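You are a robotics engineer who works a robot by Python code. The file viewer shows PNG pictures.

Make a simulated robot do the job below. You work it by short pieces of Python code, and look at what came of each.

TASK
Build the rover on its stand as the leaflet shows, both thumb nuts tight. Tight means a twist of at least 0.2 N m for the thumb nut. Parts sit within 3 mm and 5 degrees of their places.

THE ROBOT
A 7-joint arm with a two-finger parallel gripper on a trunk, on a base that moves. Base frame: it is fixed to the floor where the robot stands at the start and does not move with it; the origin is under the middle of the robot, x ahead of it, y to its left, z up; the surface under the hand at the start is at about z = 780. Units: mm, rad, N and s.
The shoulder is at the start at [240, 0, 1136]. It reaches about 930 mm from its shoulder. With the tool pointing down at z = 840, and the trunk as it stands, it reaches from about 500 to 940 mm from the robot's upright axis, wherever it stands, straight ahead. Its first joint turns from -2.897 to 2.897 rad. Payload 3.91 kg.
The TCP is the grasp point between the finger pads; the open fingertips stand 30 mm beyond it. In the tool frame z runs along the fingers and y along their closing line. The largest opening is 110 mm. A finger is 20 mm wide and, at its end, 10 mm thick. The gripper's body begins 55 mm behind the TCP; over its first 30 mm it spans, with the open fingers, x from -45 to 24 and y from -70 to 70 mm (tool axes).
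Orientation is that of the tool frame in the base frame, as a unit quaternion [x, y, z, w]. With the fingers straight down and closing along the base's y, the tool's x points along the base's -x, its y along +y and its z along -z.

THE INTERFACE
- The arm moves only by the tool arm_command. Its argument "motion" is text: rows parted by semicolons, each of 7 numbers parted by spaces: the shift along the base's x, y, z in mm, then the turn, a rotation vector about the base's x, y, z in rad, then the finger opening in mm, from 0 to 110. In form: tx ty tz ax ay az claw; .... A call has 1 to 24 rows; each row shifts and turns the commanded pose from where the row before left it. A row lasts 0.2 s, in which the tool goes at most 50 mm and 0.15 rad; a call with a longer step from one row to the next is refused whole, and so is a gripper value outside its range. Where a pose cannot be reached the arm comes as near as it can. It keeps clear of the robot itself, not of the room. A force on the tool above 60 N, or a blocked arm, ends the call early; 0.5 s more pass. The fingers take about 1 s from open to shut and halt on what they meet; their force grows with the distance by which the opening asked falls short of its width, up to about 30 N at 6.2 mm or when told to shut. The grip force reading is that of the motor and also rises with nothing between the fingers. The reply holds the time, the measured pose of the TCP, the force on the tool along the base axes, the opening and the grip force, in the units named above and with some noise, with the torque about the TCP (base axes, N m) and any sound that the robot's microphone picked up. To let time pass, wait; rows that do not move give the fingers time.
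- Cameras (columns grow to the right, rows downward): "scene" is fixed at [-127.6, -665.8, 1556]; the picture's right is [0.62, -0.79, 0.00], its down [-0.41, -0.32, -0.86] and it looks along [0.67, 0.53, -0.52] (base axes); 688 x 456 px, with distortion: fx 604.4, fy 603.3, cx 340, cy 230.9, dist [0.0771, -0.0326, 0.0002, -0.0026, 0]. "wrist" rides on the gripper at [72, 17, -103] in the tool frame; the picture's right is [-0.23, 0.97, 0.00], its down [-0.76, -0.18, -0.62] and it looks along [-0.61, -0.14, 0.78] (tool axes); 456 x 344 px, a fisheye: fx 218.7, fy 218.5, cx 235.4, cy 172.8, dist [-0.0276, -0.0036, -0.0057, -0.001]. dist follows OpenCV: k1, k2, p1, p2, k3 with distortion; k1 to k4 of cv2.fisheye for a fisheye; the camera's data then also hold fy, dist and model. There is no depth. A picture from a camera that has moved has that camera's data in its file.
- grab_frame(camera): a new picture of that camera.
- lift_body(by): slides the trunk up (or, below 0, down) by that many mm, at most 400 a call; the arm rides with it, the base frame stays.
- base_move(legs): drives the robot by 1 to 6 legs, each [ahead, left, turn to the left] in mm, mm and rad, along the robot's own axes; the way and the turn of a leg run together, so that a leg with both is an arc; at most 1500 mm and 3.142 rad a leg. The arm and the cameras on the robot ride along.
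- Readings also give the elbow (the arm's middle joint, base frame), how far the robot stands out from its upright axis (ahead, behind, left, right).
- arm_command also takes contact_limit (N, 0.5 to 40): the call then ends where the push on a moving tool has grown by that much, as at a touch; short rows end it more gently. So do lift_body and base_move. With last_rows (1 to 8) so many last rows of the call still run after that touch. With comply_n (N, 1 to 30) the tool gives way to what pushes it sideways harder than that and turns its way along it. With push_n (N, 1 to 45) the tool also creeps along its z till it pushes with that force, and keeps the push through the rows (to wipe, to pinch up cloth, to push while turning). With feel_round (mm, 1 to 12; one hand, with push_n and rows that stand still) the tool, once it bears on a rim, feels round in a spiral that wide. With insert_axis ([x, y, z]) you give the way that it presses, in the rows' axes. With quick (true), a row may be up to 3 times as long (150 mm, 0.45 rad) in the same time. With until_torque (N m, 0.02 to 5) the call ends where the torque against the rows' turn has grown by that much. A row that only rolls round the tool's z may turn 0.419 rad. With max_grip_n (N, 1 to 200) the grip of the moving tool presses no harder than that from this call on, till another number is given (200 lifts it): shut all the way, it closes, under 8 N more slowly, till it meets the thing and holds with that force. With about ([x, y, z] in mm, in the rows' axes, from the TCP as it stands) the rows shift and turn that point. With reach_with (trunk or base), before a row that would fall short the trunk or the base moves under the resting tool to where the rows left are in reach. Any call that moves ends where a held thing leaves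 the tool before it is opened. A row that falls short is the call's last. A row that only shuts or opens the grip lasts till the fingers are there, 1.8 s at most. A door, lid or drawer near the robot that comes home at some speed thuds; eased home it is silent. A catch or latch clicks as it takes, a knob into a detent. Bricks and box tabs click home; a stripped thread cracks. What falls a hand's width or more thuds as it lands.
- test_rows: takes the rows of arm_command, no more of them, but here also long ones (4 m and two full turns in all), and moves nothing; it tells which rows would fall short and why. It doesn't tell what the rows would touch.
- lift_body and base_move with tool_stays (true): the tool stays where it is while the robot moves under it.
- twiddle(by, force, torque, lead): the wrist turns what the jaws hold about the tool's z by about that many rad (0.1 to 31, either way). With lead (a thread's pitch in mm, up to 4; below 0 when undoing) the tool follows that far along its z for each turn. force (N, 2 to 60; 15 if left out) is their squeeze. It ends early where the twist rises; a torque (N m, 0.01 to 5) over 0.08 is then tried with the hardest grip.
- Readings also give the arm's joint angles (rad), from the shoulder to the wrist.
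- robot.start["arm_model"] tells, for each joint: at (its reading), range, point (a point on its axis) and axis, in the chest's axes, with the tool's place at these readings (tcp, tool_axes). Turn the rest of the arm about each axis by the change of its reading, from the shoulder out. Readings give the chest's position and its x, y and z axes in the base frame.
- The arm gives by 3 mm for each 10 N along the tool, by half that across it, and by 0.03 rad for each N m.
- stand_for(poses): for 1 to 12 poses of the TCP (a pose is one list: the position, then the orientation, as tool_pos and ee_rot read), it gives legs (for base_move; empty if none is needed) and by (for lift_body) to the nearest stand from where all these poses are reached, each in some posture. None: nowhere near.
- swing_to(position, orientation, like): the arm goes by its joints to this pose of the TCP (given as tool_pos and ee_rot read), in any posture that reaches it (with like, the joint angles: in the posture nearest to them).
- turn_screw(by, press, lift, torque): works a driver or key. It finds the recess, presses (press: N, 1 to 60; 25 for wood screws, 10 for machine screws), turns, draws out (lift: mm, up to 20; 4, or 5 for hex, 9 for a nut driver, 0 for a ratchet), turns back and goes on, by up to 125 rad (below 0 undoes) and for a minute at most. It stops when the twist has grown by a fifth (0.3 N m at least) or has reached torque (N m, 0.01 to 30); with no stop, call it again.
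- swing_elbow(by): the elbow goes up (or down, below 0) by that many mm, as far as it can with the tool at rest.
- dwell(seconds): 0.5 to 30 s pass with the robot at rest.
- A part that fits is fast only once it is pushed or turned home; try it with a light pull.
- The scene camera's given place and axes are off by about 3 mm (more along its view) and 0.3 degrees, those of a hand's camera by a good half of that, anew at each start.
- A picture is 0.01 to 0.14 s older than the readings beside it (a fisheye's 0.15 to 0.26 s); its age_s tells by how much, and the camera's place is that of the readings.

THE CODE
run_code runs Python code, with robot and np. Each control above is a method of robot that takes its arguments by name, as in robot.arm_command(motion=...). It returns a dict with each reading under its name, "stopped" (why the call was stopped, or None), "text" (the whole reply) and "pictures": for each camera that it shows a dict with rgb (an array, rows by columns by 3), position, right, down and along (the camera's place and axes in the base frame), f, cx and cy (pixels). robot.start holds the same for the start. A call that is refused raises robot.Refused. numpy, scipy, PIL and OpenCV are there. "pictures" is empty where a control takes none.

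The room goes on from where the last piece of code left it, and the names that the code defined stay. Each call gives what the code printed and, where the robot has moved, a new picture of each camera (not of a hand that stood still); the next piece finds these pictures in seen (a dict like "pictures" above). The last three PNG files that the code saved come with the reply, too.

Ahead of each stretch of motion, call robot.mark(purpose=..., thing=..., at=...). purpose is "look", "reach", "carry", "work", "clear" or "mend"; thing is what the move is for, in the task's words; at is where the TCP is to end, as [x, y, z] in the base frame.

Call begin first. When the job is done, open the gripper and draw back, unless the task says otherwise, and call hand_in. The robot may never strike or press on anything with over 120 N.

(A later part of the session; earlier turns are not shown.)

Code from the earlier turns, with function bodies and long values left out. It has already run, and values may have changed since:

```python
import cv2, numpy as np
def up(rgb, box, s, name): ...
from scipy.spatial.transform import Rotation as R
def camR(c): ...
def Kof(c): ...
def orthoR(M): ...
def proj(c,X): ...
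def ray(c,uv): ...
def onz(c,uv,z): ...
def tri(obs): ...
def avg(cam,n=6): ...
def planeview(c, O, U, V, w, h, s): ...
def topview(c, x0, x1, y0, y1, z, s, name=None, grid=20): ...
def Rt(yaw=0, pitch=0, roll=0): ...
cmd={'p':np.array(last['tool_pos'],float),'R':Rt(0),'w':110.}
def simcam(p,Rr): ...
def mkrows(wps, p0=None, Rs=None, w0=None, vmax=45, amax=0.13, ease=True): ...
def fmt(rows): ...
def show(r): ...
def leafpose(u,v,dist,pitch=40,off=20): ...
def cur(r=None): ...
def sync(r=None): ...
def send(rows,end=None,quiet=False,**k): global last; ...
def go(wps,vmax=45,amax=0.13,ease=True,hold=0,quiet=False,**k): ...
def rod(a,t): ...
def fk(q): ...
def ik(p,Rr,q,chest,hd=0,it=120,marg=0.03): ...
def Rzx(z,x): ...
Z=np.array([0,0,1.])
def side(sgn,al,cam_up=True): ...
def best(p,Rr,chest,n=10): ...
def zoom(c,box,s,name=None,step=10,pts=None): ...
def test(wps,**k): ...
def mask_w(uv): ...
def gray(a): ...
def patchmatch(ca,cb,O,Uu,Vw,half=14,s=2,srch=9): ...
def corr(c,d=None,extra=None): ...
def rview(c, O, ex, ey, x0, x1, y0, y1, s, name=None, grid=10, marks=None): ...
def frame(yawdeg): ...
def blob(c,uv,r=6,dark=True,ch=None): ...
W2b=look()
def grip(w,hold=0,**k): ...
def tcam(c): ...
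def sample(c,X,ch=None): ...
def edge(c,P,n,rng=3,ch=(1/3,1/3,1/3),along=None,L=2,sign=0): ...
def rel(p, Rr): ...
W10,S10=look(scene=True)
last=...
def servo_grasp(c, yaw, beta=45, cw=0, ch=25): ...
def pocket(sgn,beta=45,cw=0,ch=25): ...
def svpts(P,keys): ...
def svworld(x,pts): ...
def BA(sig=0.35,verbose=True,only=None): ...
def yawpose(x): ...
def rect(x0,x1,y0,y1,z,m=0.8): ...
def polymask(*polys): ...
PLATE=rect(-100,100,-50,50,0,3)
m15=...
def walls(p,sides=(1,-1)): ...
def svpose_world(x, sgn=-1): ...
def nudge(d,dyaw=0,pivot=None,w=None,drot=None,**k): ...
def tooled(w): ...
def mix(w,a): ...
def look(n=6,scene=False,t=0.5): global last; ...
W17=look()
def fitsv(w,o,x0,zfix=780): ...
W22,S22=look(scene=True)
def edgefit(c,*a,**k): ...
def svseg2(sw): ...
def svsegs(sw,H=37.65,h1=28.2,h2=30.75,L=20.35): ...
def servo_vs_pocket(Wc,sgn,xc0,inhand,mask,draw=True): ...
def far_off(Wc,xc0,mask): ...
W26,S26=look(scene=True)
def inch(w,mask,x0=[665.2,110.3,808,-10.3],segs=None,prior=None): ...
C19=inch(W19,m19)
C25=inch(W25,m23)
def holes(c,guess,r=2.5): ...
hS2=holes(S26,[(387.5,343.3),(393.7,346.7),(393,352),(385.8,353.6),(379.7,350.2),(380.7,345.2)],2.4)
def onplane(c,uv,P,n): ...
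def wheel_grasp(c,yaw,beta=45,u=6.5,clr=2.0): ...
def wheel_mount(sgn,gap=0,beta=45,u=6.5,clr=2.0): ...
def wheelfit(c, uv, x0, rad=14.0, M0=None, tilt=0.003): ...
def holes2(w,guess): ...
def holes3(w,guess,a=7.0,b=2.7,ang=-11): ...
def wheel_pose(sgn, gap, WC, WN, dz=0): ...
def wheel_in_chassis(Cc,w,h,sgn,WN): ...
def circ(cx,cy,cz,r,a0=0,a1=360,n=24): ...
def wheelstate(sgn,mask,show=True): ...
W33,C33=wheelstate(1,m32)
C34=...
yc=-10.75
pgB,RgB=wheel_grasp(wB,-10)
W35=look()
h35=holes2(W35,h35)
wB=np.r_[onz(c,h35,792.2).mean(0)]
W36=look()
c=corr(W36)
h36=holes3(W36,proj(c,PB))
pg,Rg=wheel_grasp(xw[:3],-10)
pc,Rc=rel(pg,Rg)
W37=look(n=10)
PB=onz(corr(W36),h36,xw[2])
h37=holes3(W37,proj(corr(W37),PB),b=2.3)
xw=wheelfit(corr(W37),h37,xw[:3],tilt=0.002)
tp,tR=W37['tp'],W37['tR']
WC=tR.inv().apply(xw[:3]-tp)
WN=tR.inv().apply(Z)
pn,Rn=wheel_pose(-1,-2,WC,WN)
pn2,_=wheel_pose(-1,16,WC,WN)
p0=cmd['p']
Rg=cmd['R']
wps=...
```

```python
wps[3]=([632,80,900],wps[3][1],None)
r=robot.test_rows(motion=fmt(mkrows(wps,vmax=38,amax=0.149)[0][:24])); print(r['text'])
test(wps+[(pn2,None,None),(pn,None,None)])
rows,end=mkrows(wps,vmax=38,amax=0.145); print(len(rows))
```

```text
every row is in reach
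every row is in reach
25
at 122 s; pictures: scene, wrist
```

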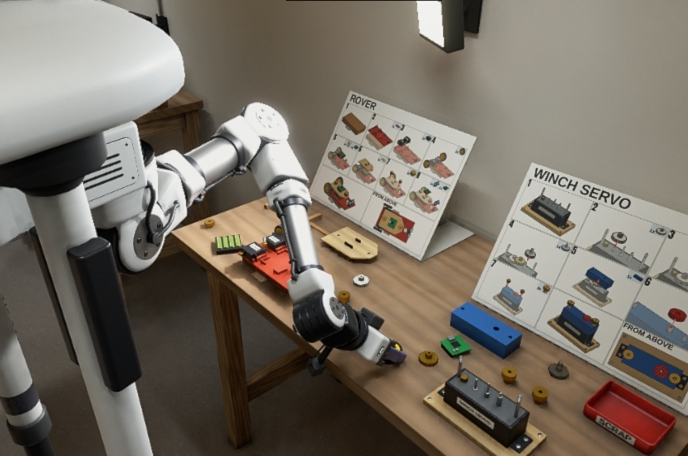

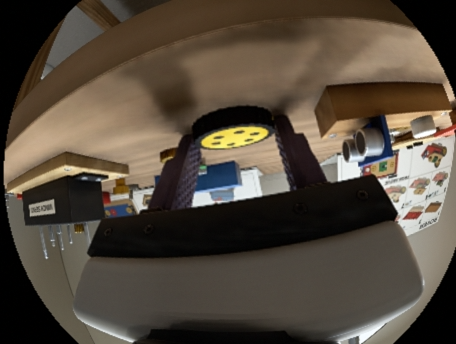

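```python
robot.mark(purpose='carry',thing='wheel',at=[float(v) for v in pn])
r=go(wps,vmax=40,amax=0.148)
if not r['stopped'] and np.linalg.norm(cur()[0]-cmd['p'])<6:
    pc,Rc=rel(pn2,Rn); go([(pc,Rc,None)],vmax=3,contact_limit=4,ease=False)
W38,S38=look(n=10,scene=True); print(last['joint angles'])
zoom(W38,(170,0,420,180),5,'a.png',10);
zoom(S38,(200,210,290,290),12,'b.png',10);
```

```text
t 127.7 pos [580.7, 203.0, 843.9] rot [0.922, -0.084, 0.377, 0.035] F [0.4, 0.2, 0.5] T [-0.01, -0.03, 0.01] w 54.6 g 29.3 | stopped: None
   > joints allow a turn about the tool's z of: [0.524, -2.094]
t 128.8 pos [580.4, 202.3, 834.1] rot [0.922, -0.084, 0.377, 0.036] F [0.4, 0.4, 0.2] T [-0.01, 0.01, 0.05] w 54.6 g 29.8 | stopped: None
   > joints allow a turn about the tool's z of: [0.873, -1.92]
look at [580.4, 202.4, 834.3] [0.922, -0.084, 0.377, 0.036] F [-0.2, -0.3, 0.4] T [0.01, 0.03, 0.02] w 54.6 cmd-err [-0.88 -2.53  2.32] [-0.15  0.53  0.19] elbow [201.6, 345.2, 1224.0]
[-1.759, 1.89, 2.279, 2.356, -0.091, -0.298, 1.67]
at 129 s; pictures: scene, wrist, a.png, b.png
```

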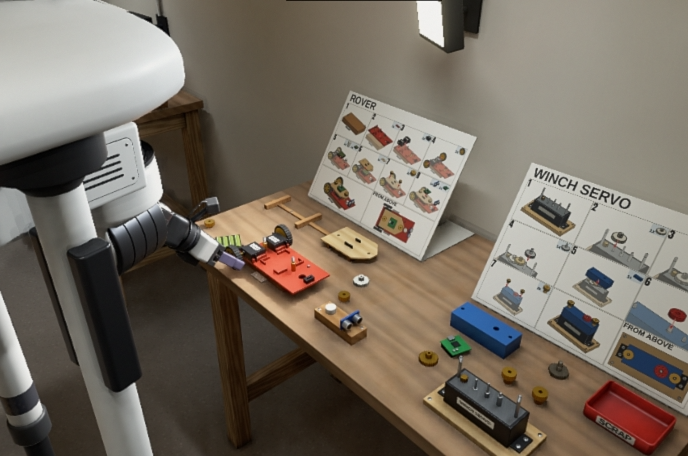

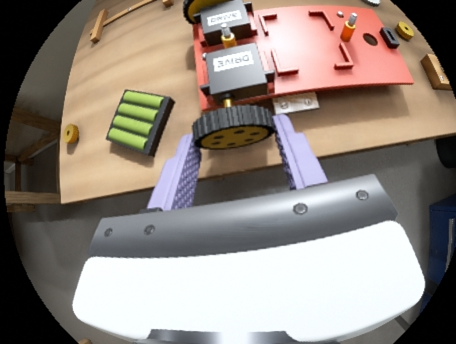

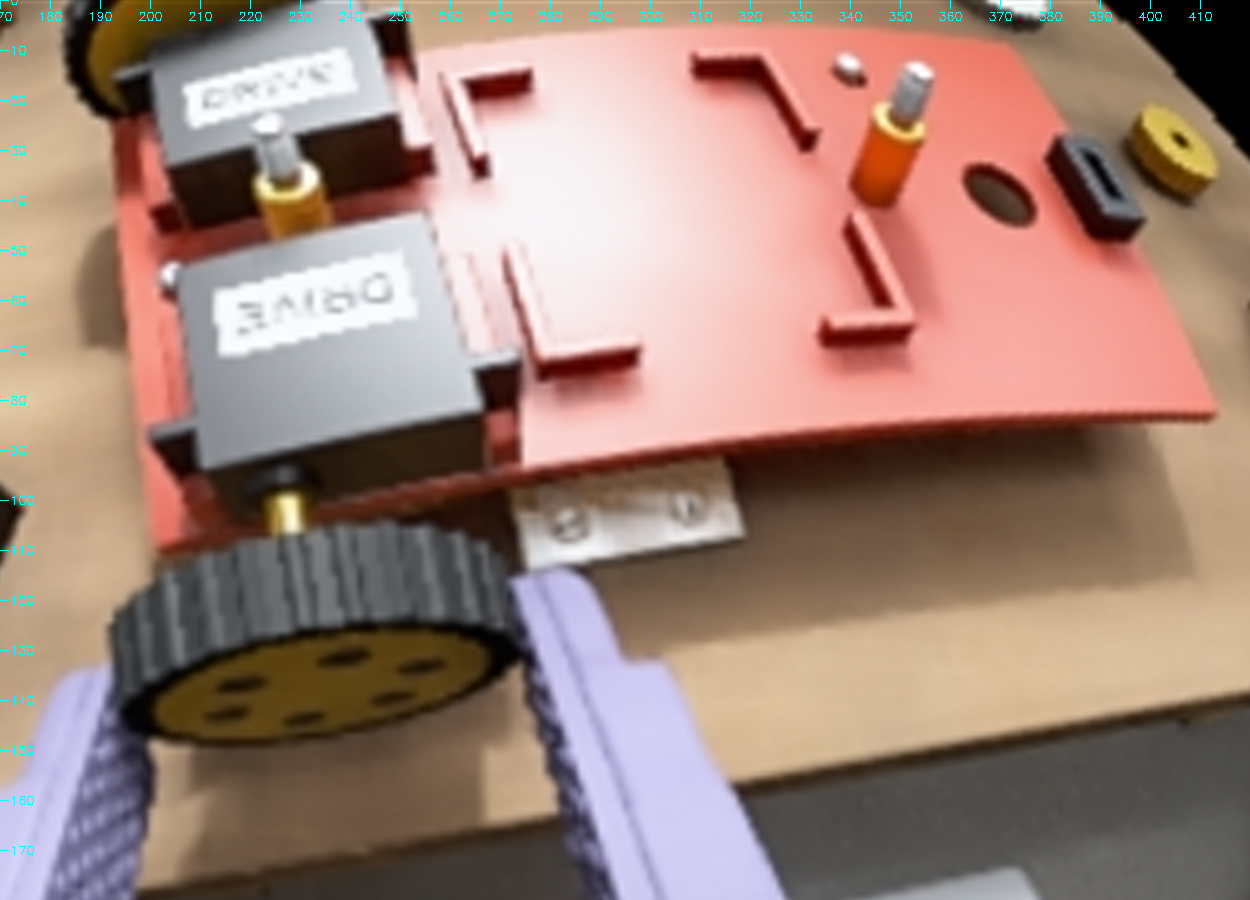

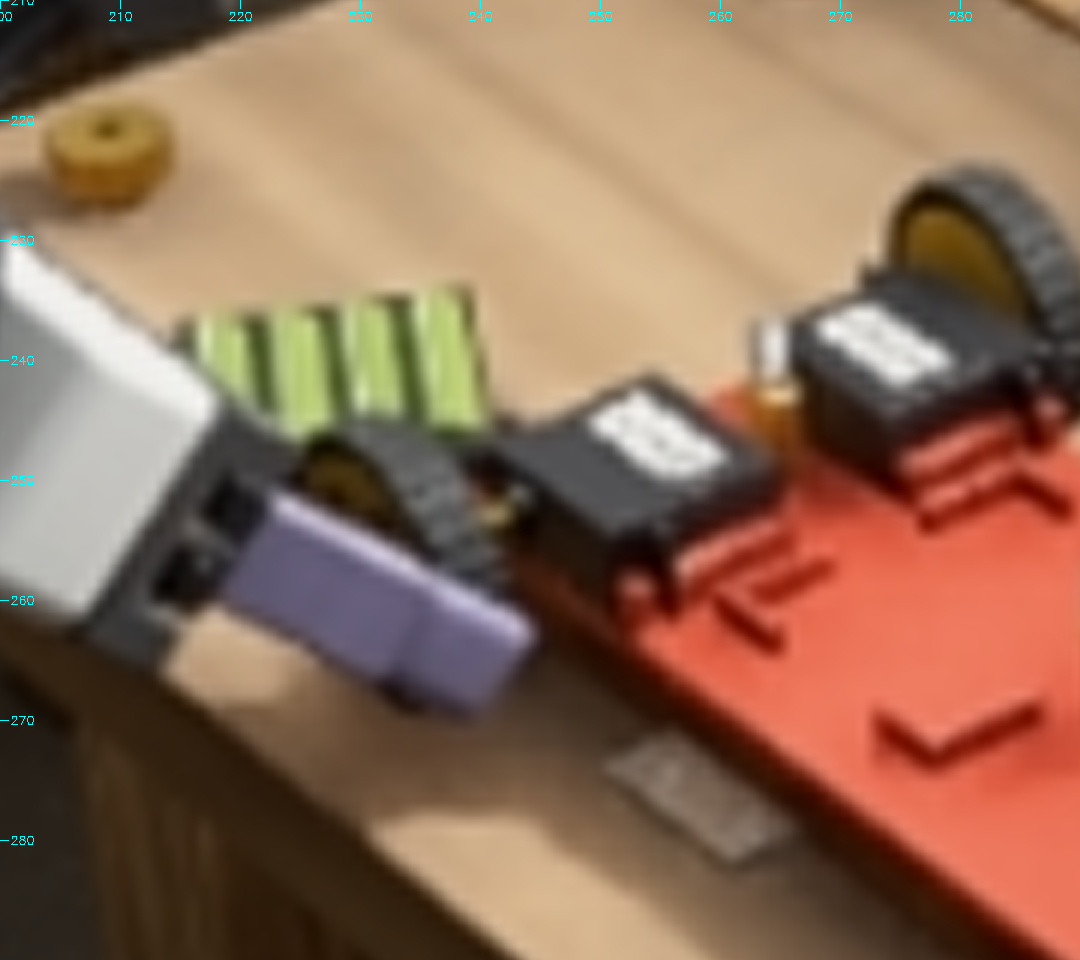

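```python
m38=polymask([(145,215),(178,135),(190,110),(250,100),(290,110),(330,190),(280,200),(196,215)],[(180,0),(254,0),(254,25),(185,28)],[(205,90),(270,82),(272,104),(205,115)],[(378,22),(400,22),(402,52),(385,52)])
c=corr(W38); xc=edgefit(c,PLATE,[664.7,109.8,808.4,-10.7],yawpose,mask=m38,draw=((170,0,420,180),5,'a.png'))
C38=inch(W38,m38); t,M=yawpose(C38['xc'])
h38=holes3(W38,h37,b=2.2); print((h38-h37).round(2).tolist())
cw,n=wheel_in_chassis(C38,W38,h38,-1,WN)
print('shaft',onz(C38,[(226.6,100),(227.3,105)],10.2),onz(C19,[(229.3,142),(229.9,148)],10.2))
print('labels',onz(C38,[(212.8,58.2),(250.5,50.2),(253.2,63),(214,71.4)],20.3).mean(0),onz(C38,[(206.5,17.3),(240,9.5),(241.3,17.5),(207.5,25.6)],20.3).mean(0))
print('tri near label',tri([(C38,(232.6,60.6)),(C34,(209.3,42.05))]),'far',tri([(C38,(223.8,17.4)),(C34,(218.1,86.65))]))
```

```text
fit [663.98 109.15 808.32 -10.58] n 136 med|e| 0.10 per edge [0.0, -0.1, 0.0, -0.2]
[[0.10000000149011612, -0.03999999910593033], [0.1899999976158142, -0.11999999731779099], [-0.1899999976158142, -0.17000000178813934], [0.019999999552965164, -0.10999999940395355], [0.15000000596046448, -0.23000000417232513], [-0.05999999865889549, -0.07000000029802322]]
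wheel [-76.27 -81.86  10.76] tilt [0.04 0.06] rms px 0.17 sd [0.07 0.14 0.47]
  axis [-0.0018, -1.0, 0.0042]  by the grip: [-76.35 -81.84  10.38]
shaft [[-77.26 -52.1   10.2 ]
 [-77.37 -56.18  10.2 ]] [[-76.61 -52.69  10.2 ]
 [-76.95 -58.25  10.2 ]]
labels [-66.85 -25.29  20.3 ] [-66.36  25.53  20.3 ]
tri near label (array([-66.65, -25.73,  20.46]), [0.15, 0.15]) far (array([-66.63,  25.17,  20.12]), [0.28, 0.28])
at 129 s; pictures: a.png
```

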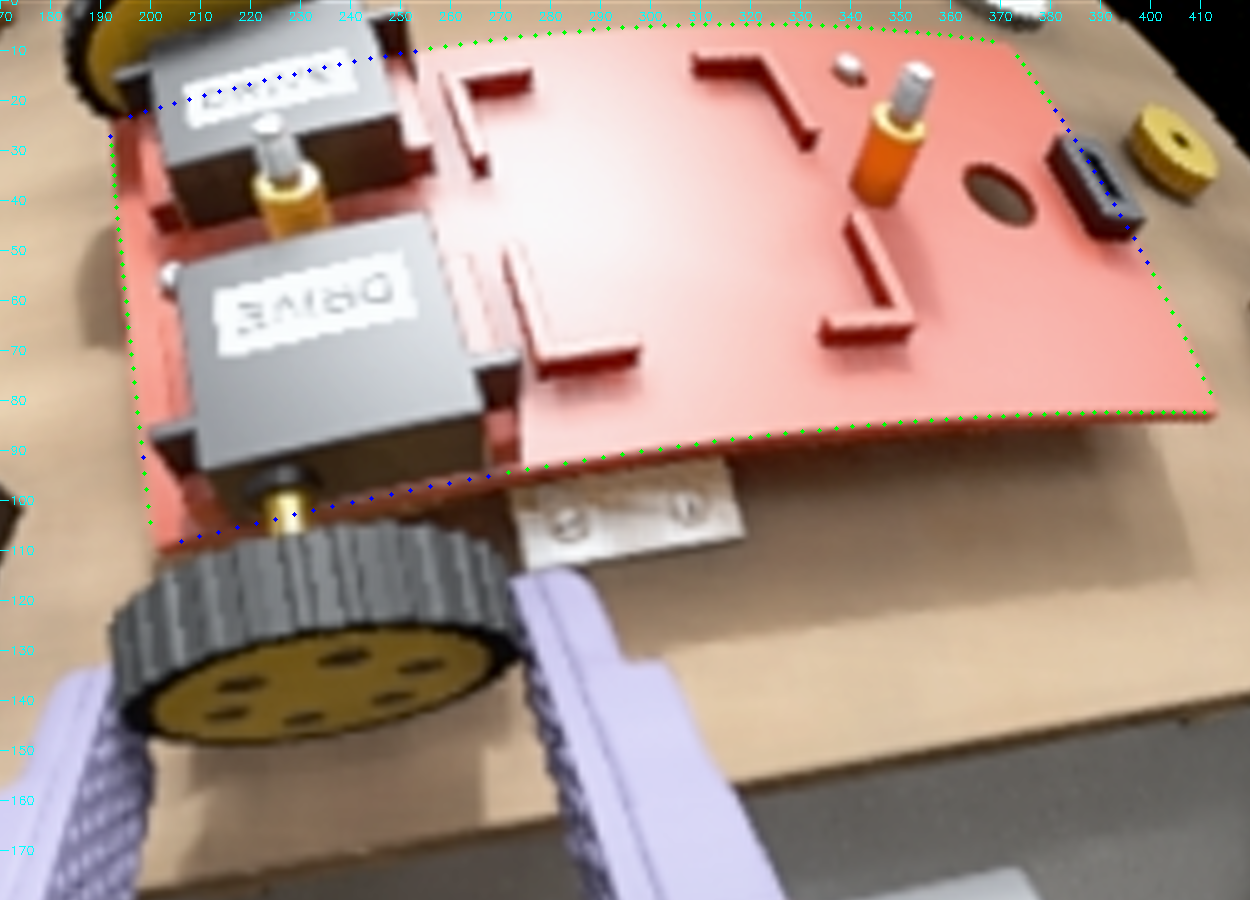

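```python
HREF=h38.copy(); AX=M[:,1].copy(); WC=0.5*WC+0.5*W38['tR'].inv().apply(M@cw+t-W38['tp'])
nudge(M@[-0.9,7.7,-0.1],vmax=3,contact_limit=4,ease=False)
m39=polymask([(145,215),(178,135),(190,110),(250,100),(290,110),(330,190),(280,200),(196,215)],[(178,0),(254,0),(254,32),(183,36)],[(200,98),(274,90),(276,112),(200,125)],[(380,26),(404,26),(406,60),(387,60)])
W39,C39=wheelstate(-1,m39)
```

```text
t 130.3 pos [588.5, 202.0, 833.2] rot [0.922, -0.084, 0.377, 0.036] F [-0.2, -0.7, -0.3] T [0.03, 0.03, 0.01] w 54.6 g 29.9 | stopped: None
   > joints allow a turn about the tool's z of: [0.873, -2.094]
look at [588.3, 202.1, 833.3] [0.922, -0.084, 0.377, 0.036] F [0.6, -0.8, -0.8] T [0.01, 0.0, 0.02] w 54.6 cmd-err [-0.72 -2.3   1.42] [-0.15  0.53  0.19] elbow [208.7, 348.9, 1223.4]
chassis [664.3  109.16 807.21 -10.54] wheel outer face [-77.44 -74.29  10.67] axis [-0.14  0.24] slip px [-0.02  0.01] F along axes [ 0.68  0.74 -0.8 ]
at 131 s; pictures: scene, wrist
```

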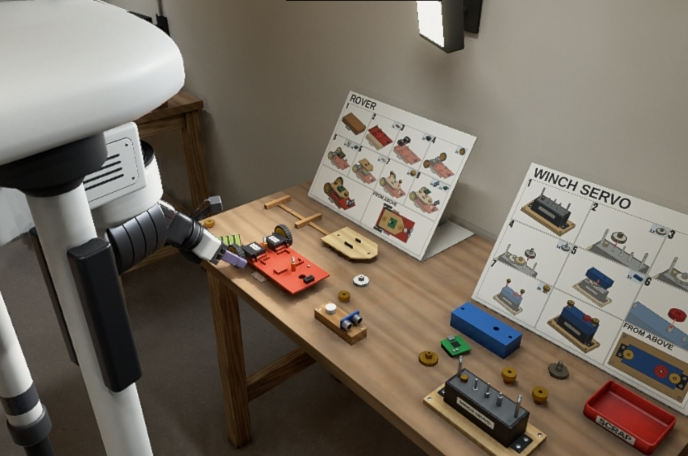

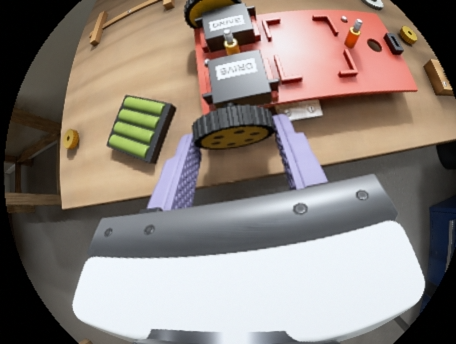

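```python
robot.mark(purpose='work',thing='wheel',at=[float(v) for v in cur()[0]+10*AX])
nudge(M@[0.2,8.2,-0.3],vmax=1.2,contact_limit=6,ease=False)
m40=polymask([(145,215),(178,135),(190,110),(250,100),(290,110),(330,190),(280,200),(196,215)],[(178,0),(256,0),(256,38),(183,44)],[(200,104),(276,96),(278,120),(200,132)],[(382,30),(408,30),(410,66),(389,66)])
W40,C40=wheelstate(-1,m40)
```

```text
t 132.6 pos [596.8, 202.0, 833.2] rot [0.921, -0.084, 0.379, 0.036] F [-0.9, -0.3, 2.9] T [0.0, -0.04, -0.01] w 54.6 g 30.3 | stopped: None
   > joints allow a turn about the tool's z of: [0.873, -2.269]
look at [597.1, 201.7, 833.1] [0.92, -0.084, 0.38, 0.035] F [0.0, -0.1, 2.1] T [0.02, -0.06, -0.02] w 54.6 cmd-err [ 0.06 -1.    1.52] [-0.08  0.11  0.23] elbow [217.9, 350.6, 1219.8]
chassis [665.29 110.18 807.7  -10.83] wheel outer face [-77.18 -66.65  10.09] axis [ 0.19 -0.15] slip px [-0.02  0.  ] F along axes [0.1  0.02 2.1 ]
at 133 s; pictures: scene, wrist
```

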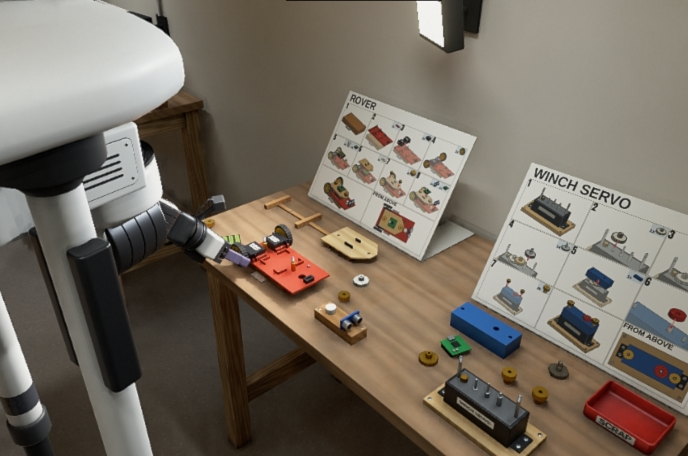

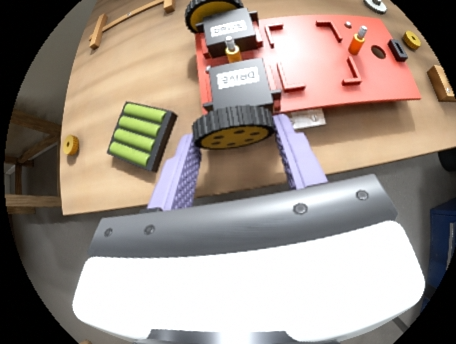

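```python
nudge(M@[0,5.3,0.4],vmax=1.0,contact_limit=10,ease=False)
W41,C41=wheelstate(-1,m40)
```

```text
t 134.5 pos [599.9, 200.6, 832.8] rot [0.921, -0.085, 0.378, 0.037] F [-8.3, 1.8, -0.4] T [0.07, 0.13, -0.07] w 54.6 g 30.3 | stopped: None
   > joints allow a turn about the tool's z of: [0.873, -2.443]
   > heard: snap
look at [599.9, 200.6, 832.9] [0.922, -0.085, 0.377, 0.036] F [-8.6, 1.0, -0.3] T [0.07, 0.08, -0.11] w 54.6 cmd-err [-2.35 -1.13  0.92] [-0.11  0.52  0.09] elbow [221.6, 351.7, 1224.5]
chassis [666.67 109.93 806.77 -10.55] wheel outer face [-76.86 -64.82  10.7 ] axis [-0.23  0.24] slip px [-0.02  0.02] F along axes [ 0.59 -8.64 -0.3 ]
at 135 s; pictures: scene, wrist
```

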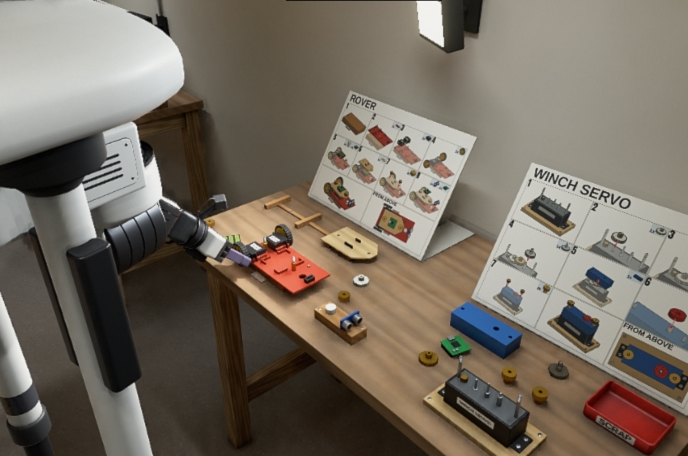

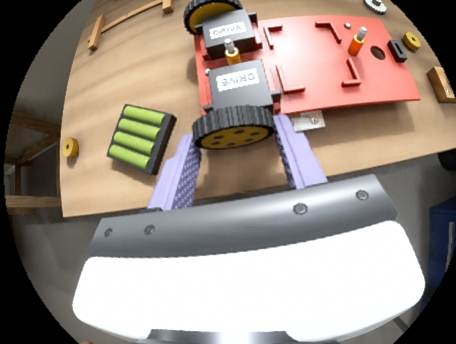

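```python
zoom(W35,(280,35,415,125),9,'a.png',10);
zoom(W41,(95,90,190,185),11,'b.png',10);
zoom(W33,(270,5,360,85),11,'c.png',10);
```

```text
at 135 s; pictures: a.png, b.png, c.png
```

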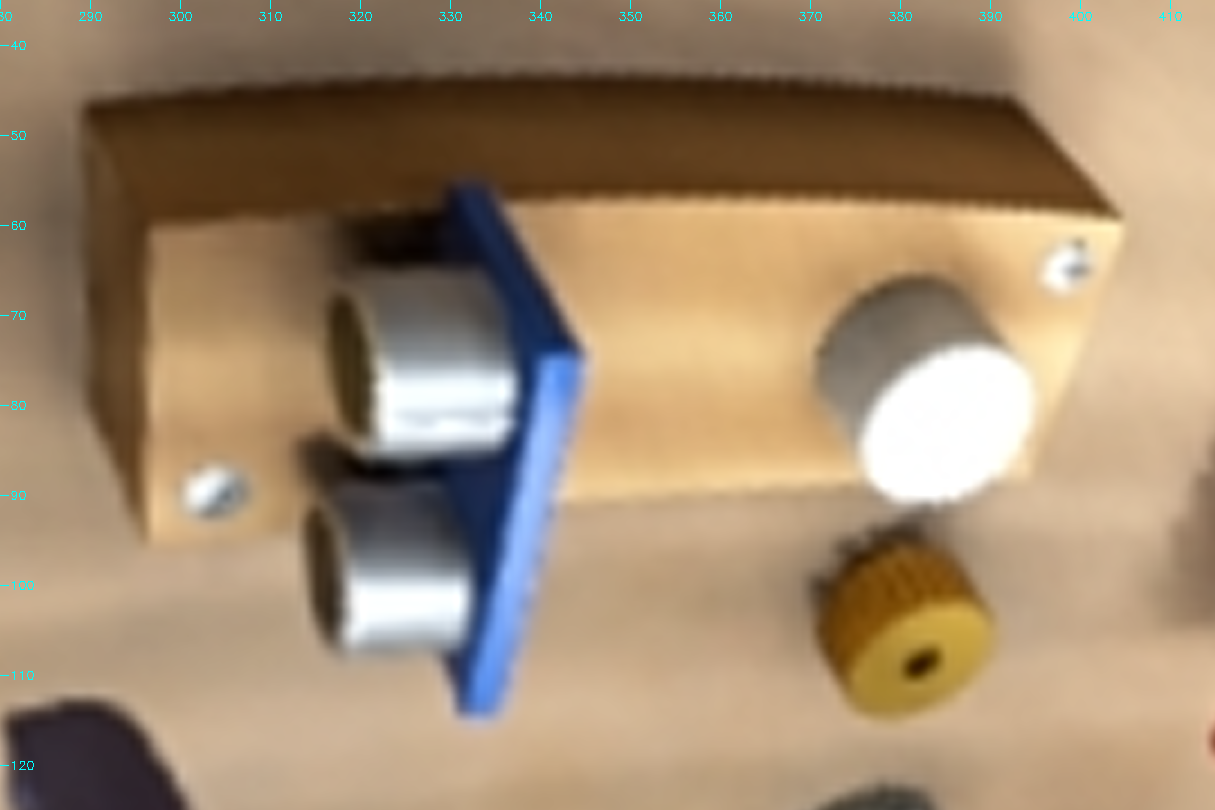

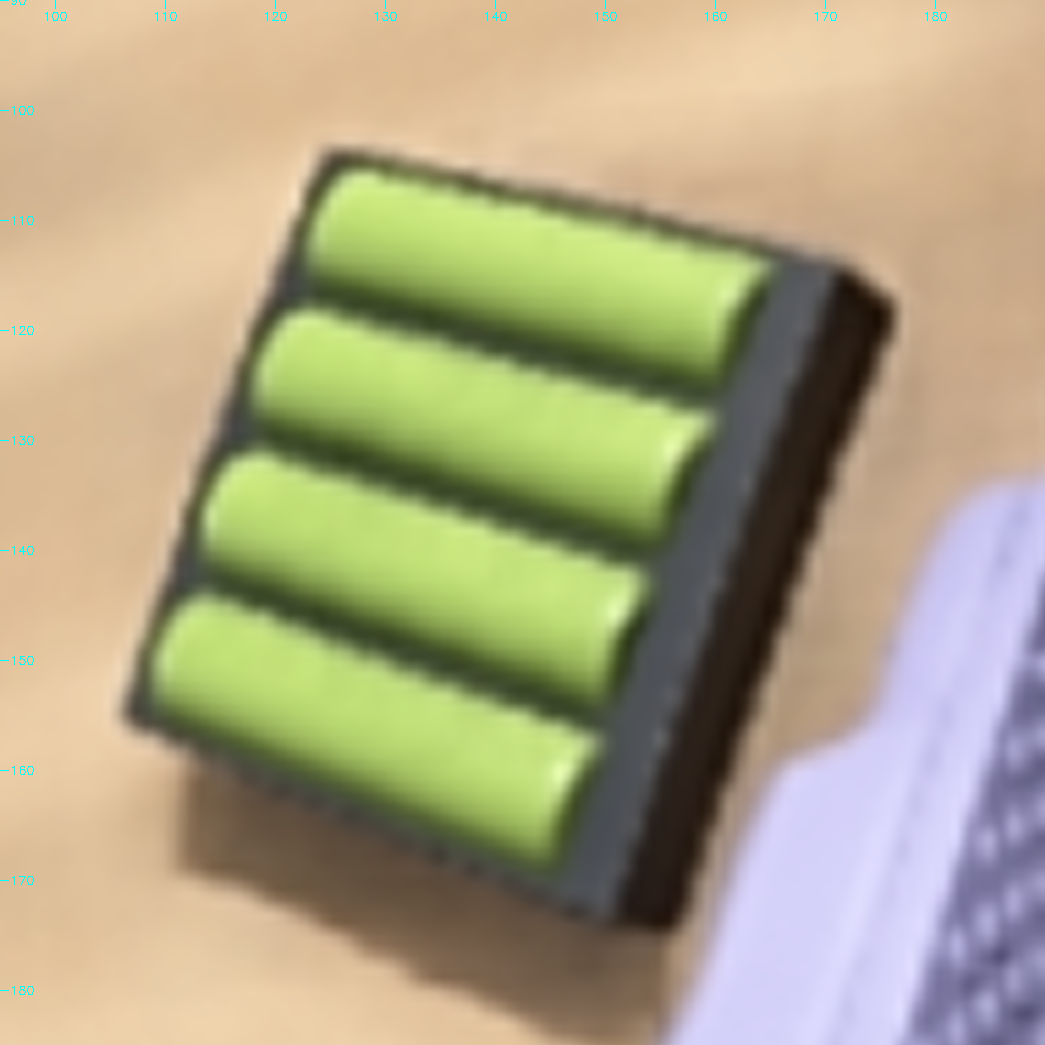

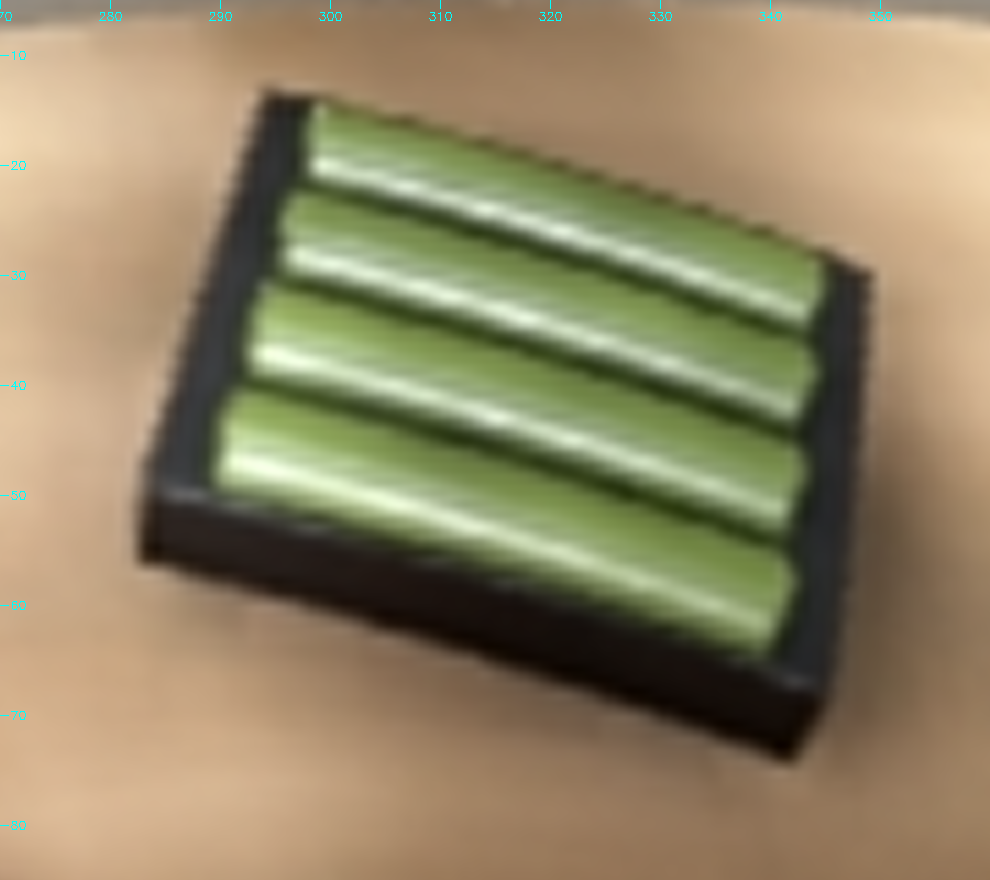

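```python
c41,c33,c35,cs=corr(W41),corr(W33),corr(W35),corr(S38)
BAT=np.array([tri([(c41,a),(c33,b)])[0] for a,b in [((124.5,103.3),(345.8,67.7)),((171.3,113.7),(282.8,48.7)),((150.8,174.2),(294,13)),((105.8,155.2),(349.7,29.7))]]); print(BAT,BAT.mean(0))
for i in range(4):
    d=BAT[(i+1)%4]-BAT[i]; print(np.linalg.norm(d).round(1),np.degrees(np.arctan2(d[1],d[0])).round(1))
print('bottom',tri([(c41,(176.7,118.5)),(c33,(282.5,55.8))]))
cas=tri([(c35,(385.3,82)),(cs,(330.8,306.7)),(corr(W22),blob(W22,(59.5,145.5),10,False))]); print('caster',cas)
print('caster rim',np.linalg.norm(onz(c35,[(375.6,85),(394.9,79.5),(388,73.2),(383,90.8)],cas[0][2])-cas[0],axis=1))
print('sensor',tri([(c35,(342.3,74.3)),(cs,(341,320.3))]),tri([(c35,(333,114.5)),(cs,(358.6,310.3))]))
print('holder top',tri([(c35,(296.3,59.7)),(cs,(351,336))]),'nut2',tri([(c35,(382.3,108.7)),(cs,(343.6,293.6)),(c41,(410.3,40.3))]))
cas=cas[0]
pcas=np.r_[cas[:2],cas[2]+30-8]
zt=cmd['R'].apply([0,0,1]); p0=cmd['p']-1.4*AX
wps=[(p0-zt*14+[0,0,12],None,68),(p0+[3,-6,62],Rt(yc+180,-26),60),([615,60,905],Rt(-140,-5),45),(pcas+[2,10,45],Rt(-100.7),40)]
test(wps+[(pcas,None,None),([652,43,870],None,None),([652,43,838],None,None)])
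```

```text
[[706.51 291.32 793.57]
 [668.28 243.75 793.43]
 [623.92 279.24 792.86]
 [662.83 327.19 793.14]] [665.39 285.37 793.25]
61.0 -128.8
56.8 141.3
61.8 50.9
56.5 -39.4
bottom (array([667.97, 244.05, 780.76]), [0.11, 0.11])
caster (array([604.53, -72.16, 812.61]), [1.27, 0.96, 0.47])
caster rim [ 9.57 12.88 11.28 11.67]
sensor (array([ 578.8 , -118.63,  818.33]), [0.27, 0.27]) (array([ 619.28, -129.56,  822.77]), [0.65, 0.65])
holder top (array([ 570.18, -148.55,  800.92]), [0.52, 0.52]) nut2 (array([675.27, -49.18, 790.72]), [1.43, 0.87, 2.18])
every row is in reach
at 135 s; pictures: scene, wrist
```

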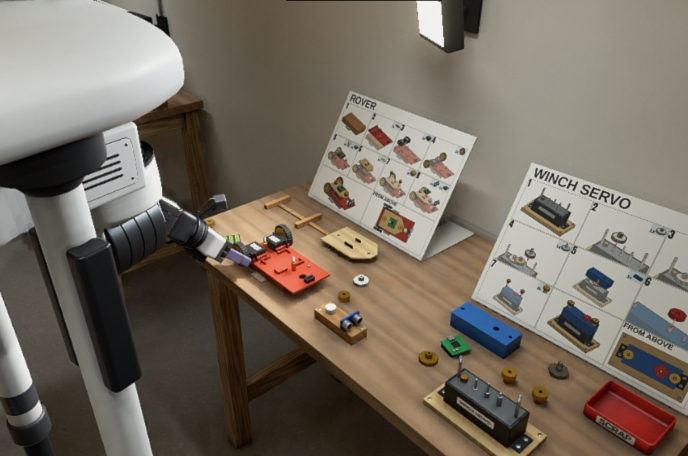

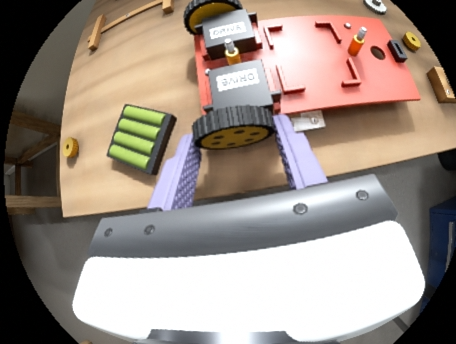

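```python
robot.mark(purpose='clear',thing='wheel',at=[float(v) for v in p0+[3,0,62]])
go([(p0,None,67)],hold=2,quiet=True)
robot.mark(purpose='reach',thing='caster',at=[float(v) for v in pcas])
wps=[(p0-zt*14+[0,0,14],None,68),(p0+[2,-1,62],Rt(yc+180,-27),68),([615,60,905],Rt(-140,-5),48),(pcas+[2,10,38],Rt(-100.7),40)]
go(wps,vmax=35)
W42,S42=look(scene=True); print(last['joint angles'])
zoom(W42,(170,40,310,190),7,'a.png',10);
zoom(S42,(215,210,345,305),9,'b.png',10);
```

```text
t 140.6 pos [603.7, -63.6, 875.3] rot [0.769, 0.639, 0.002, 0.003] F [-0.3, 0.6, -1.1] T [0.04, -0.01, 0.0] w 40.4 g 0.1 | stopped: None
   > joints allow a turn about the tool's z of: [2.443, -3.316]
look at [603.7, -63.3, 875.4] [0.77, 0.638, 0.002, 0.003] F [-0.7, 0.2, 0.4] T [0.02, 0.01, -0.01] w 40.4 cmd-err [-2.83 -1.14  2.79] [-0.12 -0.4  -0.01] elbow [485.3, 258.7, 1195.3]
[-0.908, 1.765, 1.827, 2.251, -1.557, -1.246, 0.435]
at 141 s; pictures: scene, wrist, a.png, b.png
```

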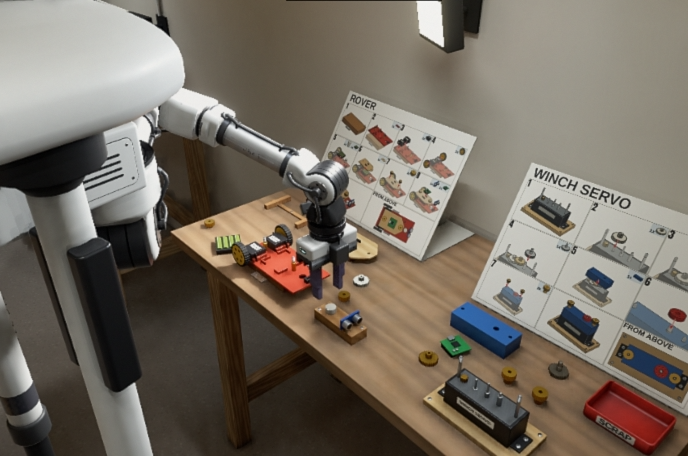

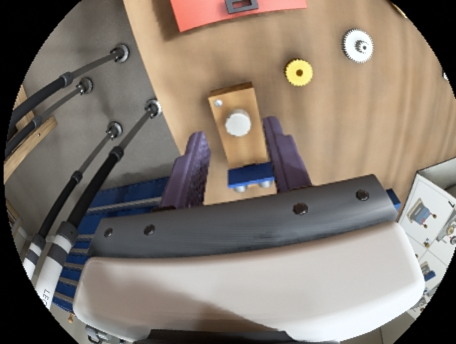

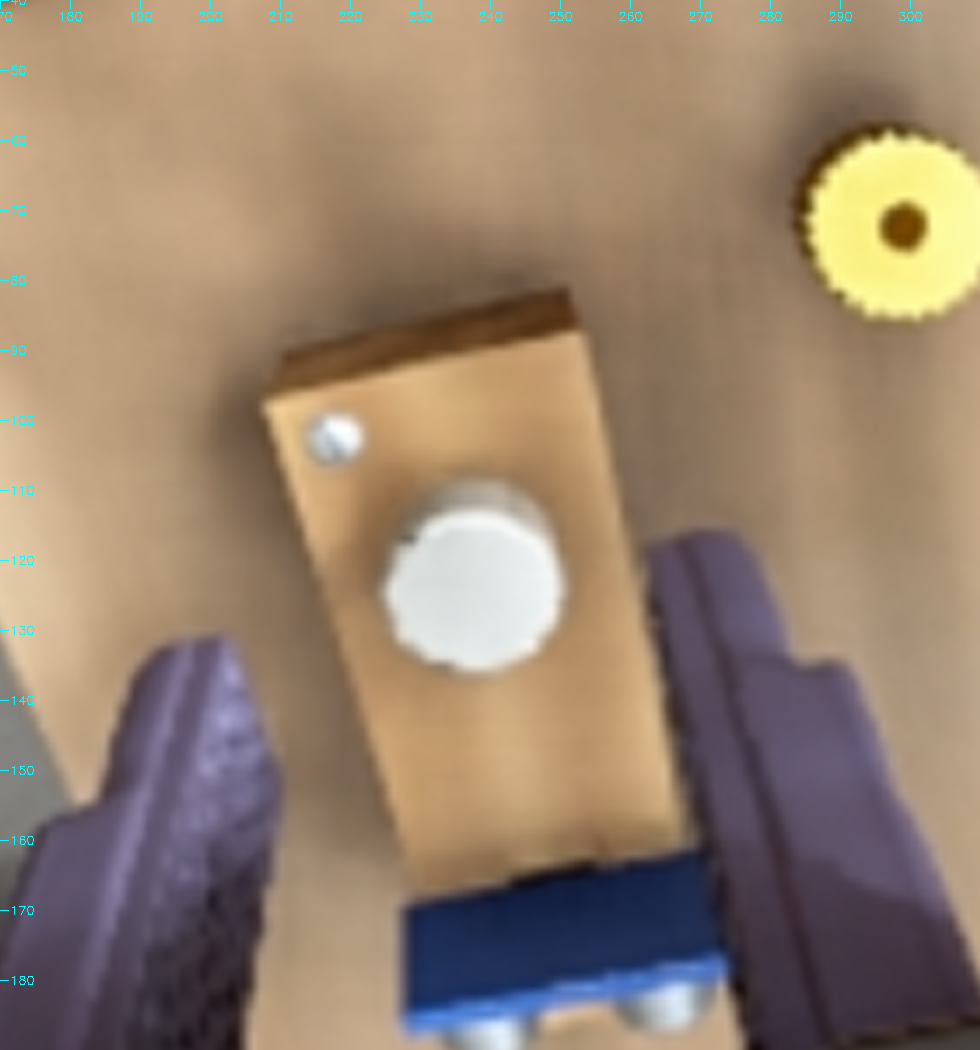

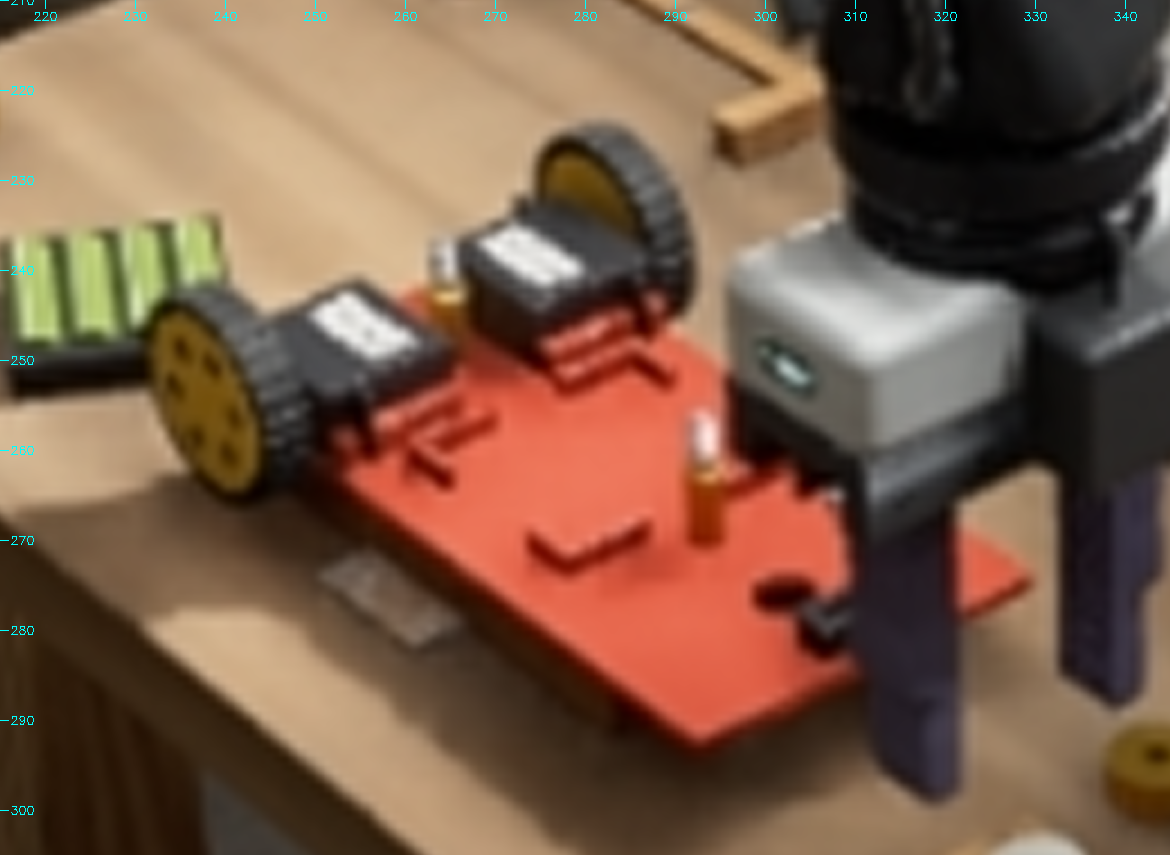

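```python
def fitcircle(c,C0,r0,zprior=1.0,a0=0,a1=360,rng=2.0,draw=None,mask=None,rp=1.0,minc=6):
    an=np.radians(np.linspace(a0,a1,25)); P=np.c_[np.cos(an),np.sin(an),0*an]*r0
    return edgefit(c,list(zip(P[:-1],P[1:])),[*C0,r0],lambda x:(np.array(x[:3]),np.eye(3)*x[3]/r0),prior=[5,5,zprior,rp],rng=rng,draw=draw,mask=mask,minc=minc,verbose=False)
c42=corr(W42)
X,e=tri([(c42,(237.7,124.3)),(c35,(385.3,82)),(cs,(330.8,306.7))]); print(X,e)
print('holder',tri([(c42,(207.5,97)),(c35,(404.7,59.4))]),tri([(c42,(253,87.3)),(c35,(394,88))]),onz(c42,[(251.3,80.8),(210.7,90.3)],780))
xk=fitcircle(c42,X,11,0.01,draw=((215,100,260,145),16,'a.png')); print(xk)
pcas=np.r_[xk[:2],801.3+2+30]; Rk=Rt(-100.7)
pc,Rc=rel(pcas,Rk)
go([(pc+[0,0,14],Rc,34)],vmax=14,quiet=True)
pc,Rc=rel(pcas,Rk)
go([(pc,Rc,32)],vmax=5,contact_limit=4)
grip(8)
W43=look()
zoom(W43,(195,110,275,175),14,'b.png',10);
```

```text
[603.94 -71.68 812.48] [1.06, 0.8, 1.54]
holder (array([589.05, -40.93, 802.01]), [0.72, 0.72]) (array([627.57, -48.43, 802.51]), [0.33, 0.33]) [[627.55 -48.24 780.  ]
 [588.85 -41.21 780.  ]]
[603.23 -71.11 812.48  10.85]
t 143.6 pos [602.7, -71.4, 835.0] rot [0.769, 0.639, -0.004, -0.002] F [0.4, -1.1, 0.0] T [0.01, -0.02, 0.01] w 32.5 g 0.0 | stopped: None
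   > joints allow a turn about the tool's z of: [2.618, -3.491]
t 144.2 pos [605.0, -71.3, 833.9] rot [0.769, 0.639, -0.003, 0.0] F [2.6, -0.3, 0.5] T [0.01, -0.1, 0.0] w 20.7 g 30.4 | stopped: None
   > mean force: [1.82, -0.11, 0.3]
   > joints allow a turn about the tool's z of: [2.618, -3.491]
look at [604.9, -71.3, 833.9] [0.769, 0.639, -0.003, 0.001] F [2.1, -0.8, 0.2] T [-0.01, -0.08, 0.03] w 20.7 cmd-err [ 2.12 -0.92  2.19] [-0.19 -0.31  0.13] elbow [501.8, 250.3, 1168.4]
at 145 s; pictures: scene, wrist, a.png, b.png
```

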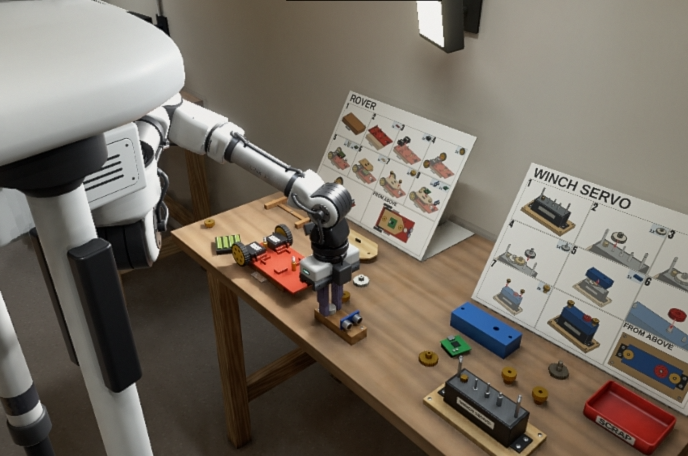

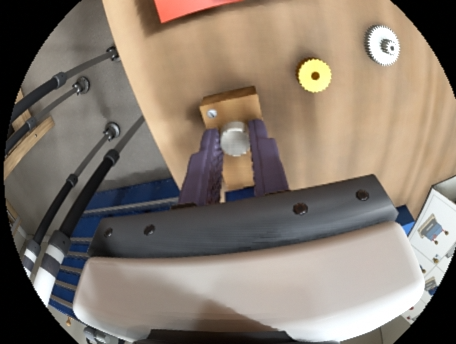

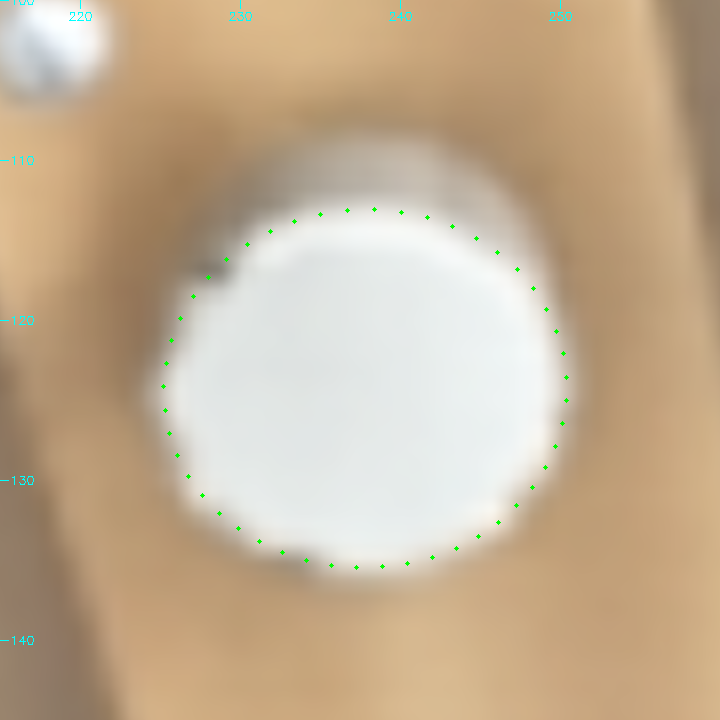

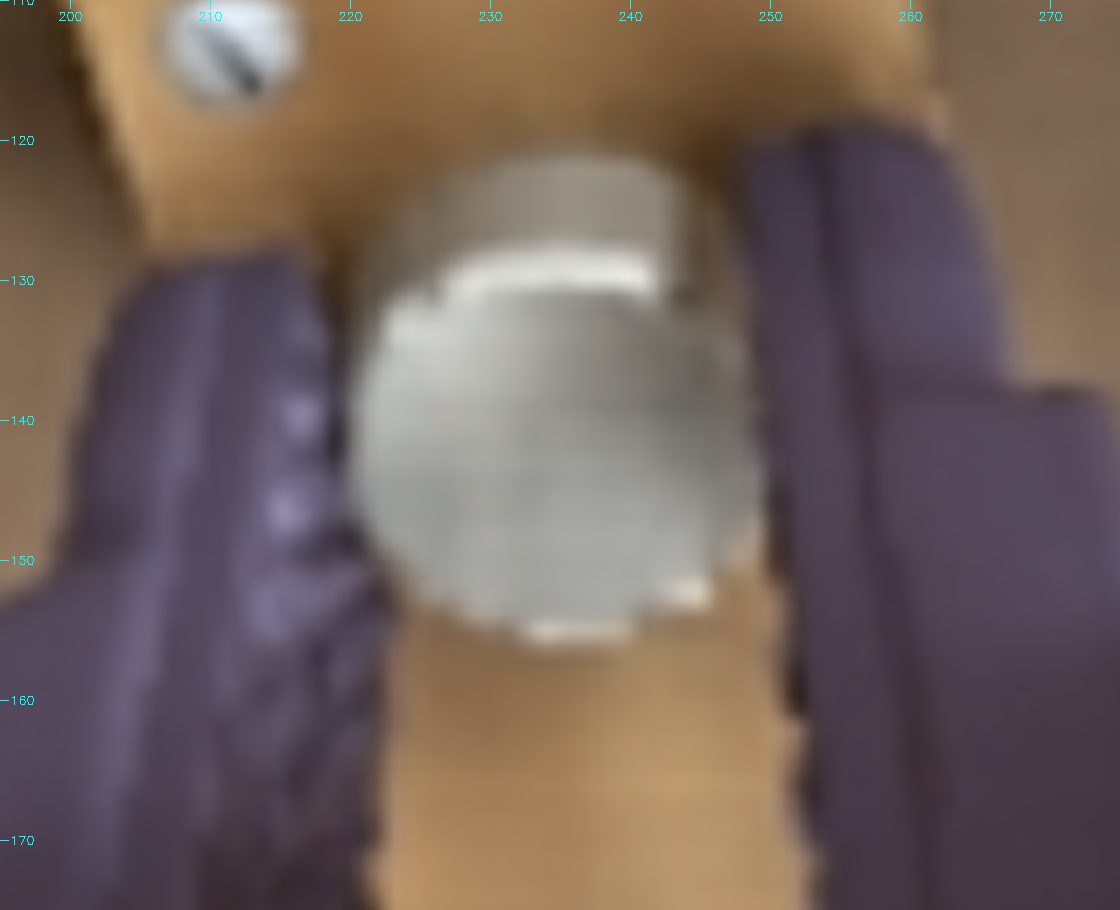

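```python
C10=inch(tooled(W10),polymask()); C17=inch(W17,m15); C2=inch(tooled(W2b),polymask(),x0=[876,269,797,-10.6])
for Cc in (C2,C10,C17,C19,C25,C41): print(fitcircle(Cc,[68,0,0],7.8,0.01))
Os=np.array([665.3,109.9,807.9]); yc=-10.55; b1,b2=frame(yc)
CAS=onz(tcam(W43),(234.9,142.3),833.9-812.3)[0]; print('cap top centre in tool',CAS)
ph=Os+68*b1; pk=np.r_[(ph-Rk.apply(CAS))[:2],0]
robot.mark(purpose='carry',thing='caster',at=[float(pk[0]),float(pk[1]),840])
r=nudge([0.5,0,24],vmax=5,contact_limit=8)
if not r['stopped']:
    go([(cmd['p']+[2,5,30],None,None),(pk+[-6,-16,888],Rk,None),(pk+[-1,0,870],Rk,None)],vmax=28)
    W44,S44=look(scene=True)
    zoom(W44,(170,40,310,190),7,'a.png',10);
    zoom(S44,(275,235,335,300),15,'b.png',10);
```

```text
[68.29  0.1   0.    8.09]
[68.08  0.33  0.    8.13]
[68.29 -0.08  0.    8.39]
[68.31 -0.02  0.    8.34]
[67.78  0.29  0.    8.27]
[68.21 -0.22  0.    8.37]
cap top centre in tool [-0.65 -0.21 21.6 ]
t 146.3 pos [604.1, -73.0, 859.3] rot [0.769, 0.639, -0.004, 0.0] F [0.3, -1.0, -1.1] T [0.02, -0.04, 0.0] w 20.7 g 29.5 | stopped: None
   > joints allow a turn about the tool's z of: [2.443, -3.316]
t 148.2 pos [652.4, 43.3, 873.5] rot [0.77, 0.638, 0.003, 0.0] F [0.0, 0.0, -0.1] T [0.05, 0.0, -0.03] w 20.7 g 30.5 | stopped: None
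   > joints allow a turn about the tool's z of: [2.094, -3.84]
look at [652.6, 43.8, 872.9] [0.77, 0.638, 0.003, 0.0] F [-0.3, -0.3, -0.1] T [-0.02, 0.0, 0.01] w 20.7 cmd-err [0.43 0.15 2.9 ] [ 0.22 -0.26 -0.01] elbow [430.2, 304.0, 1194.6]
at 149 s; pictures: scene, wrist, a.png, b.png
```

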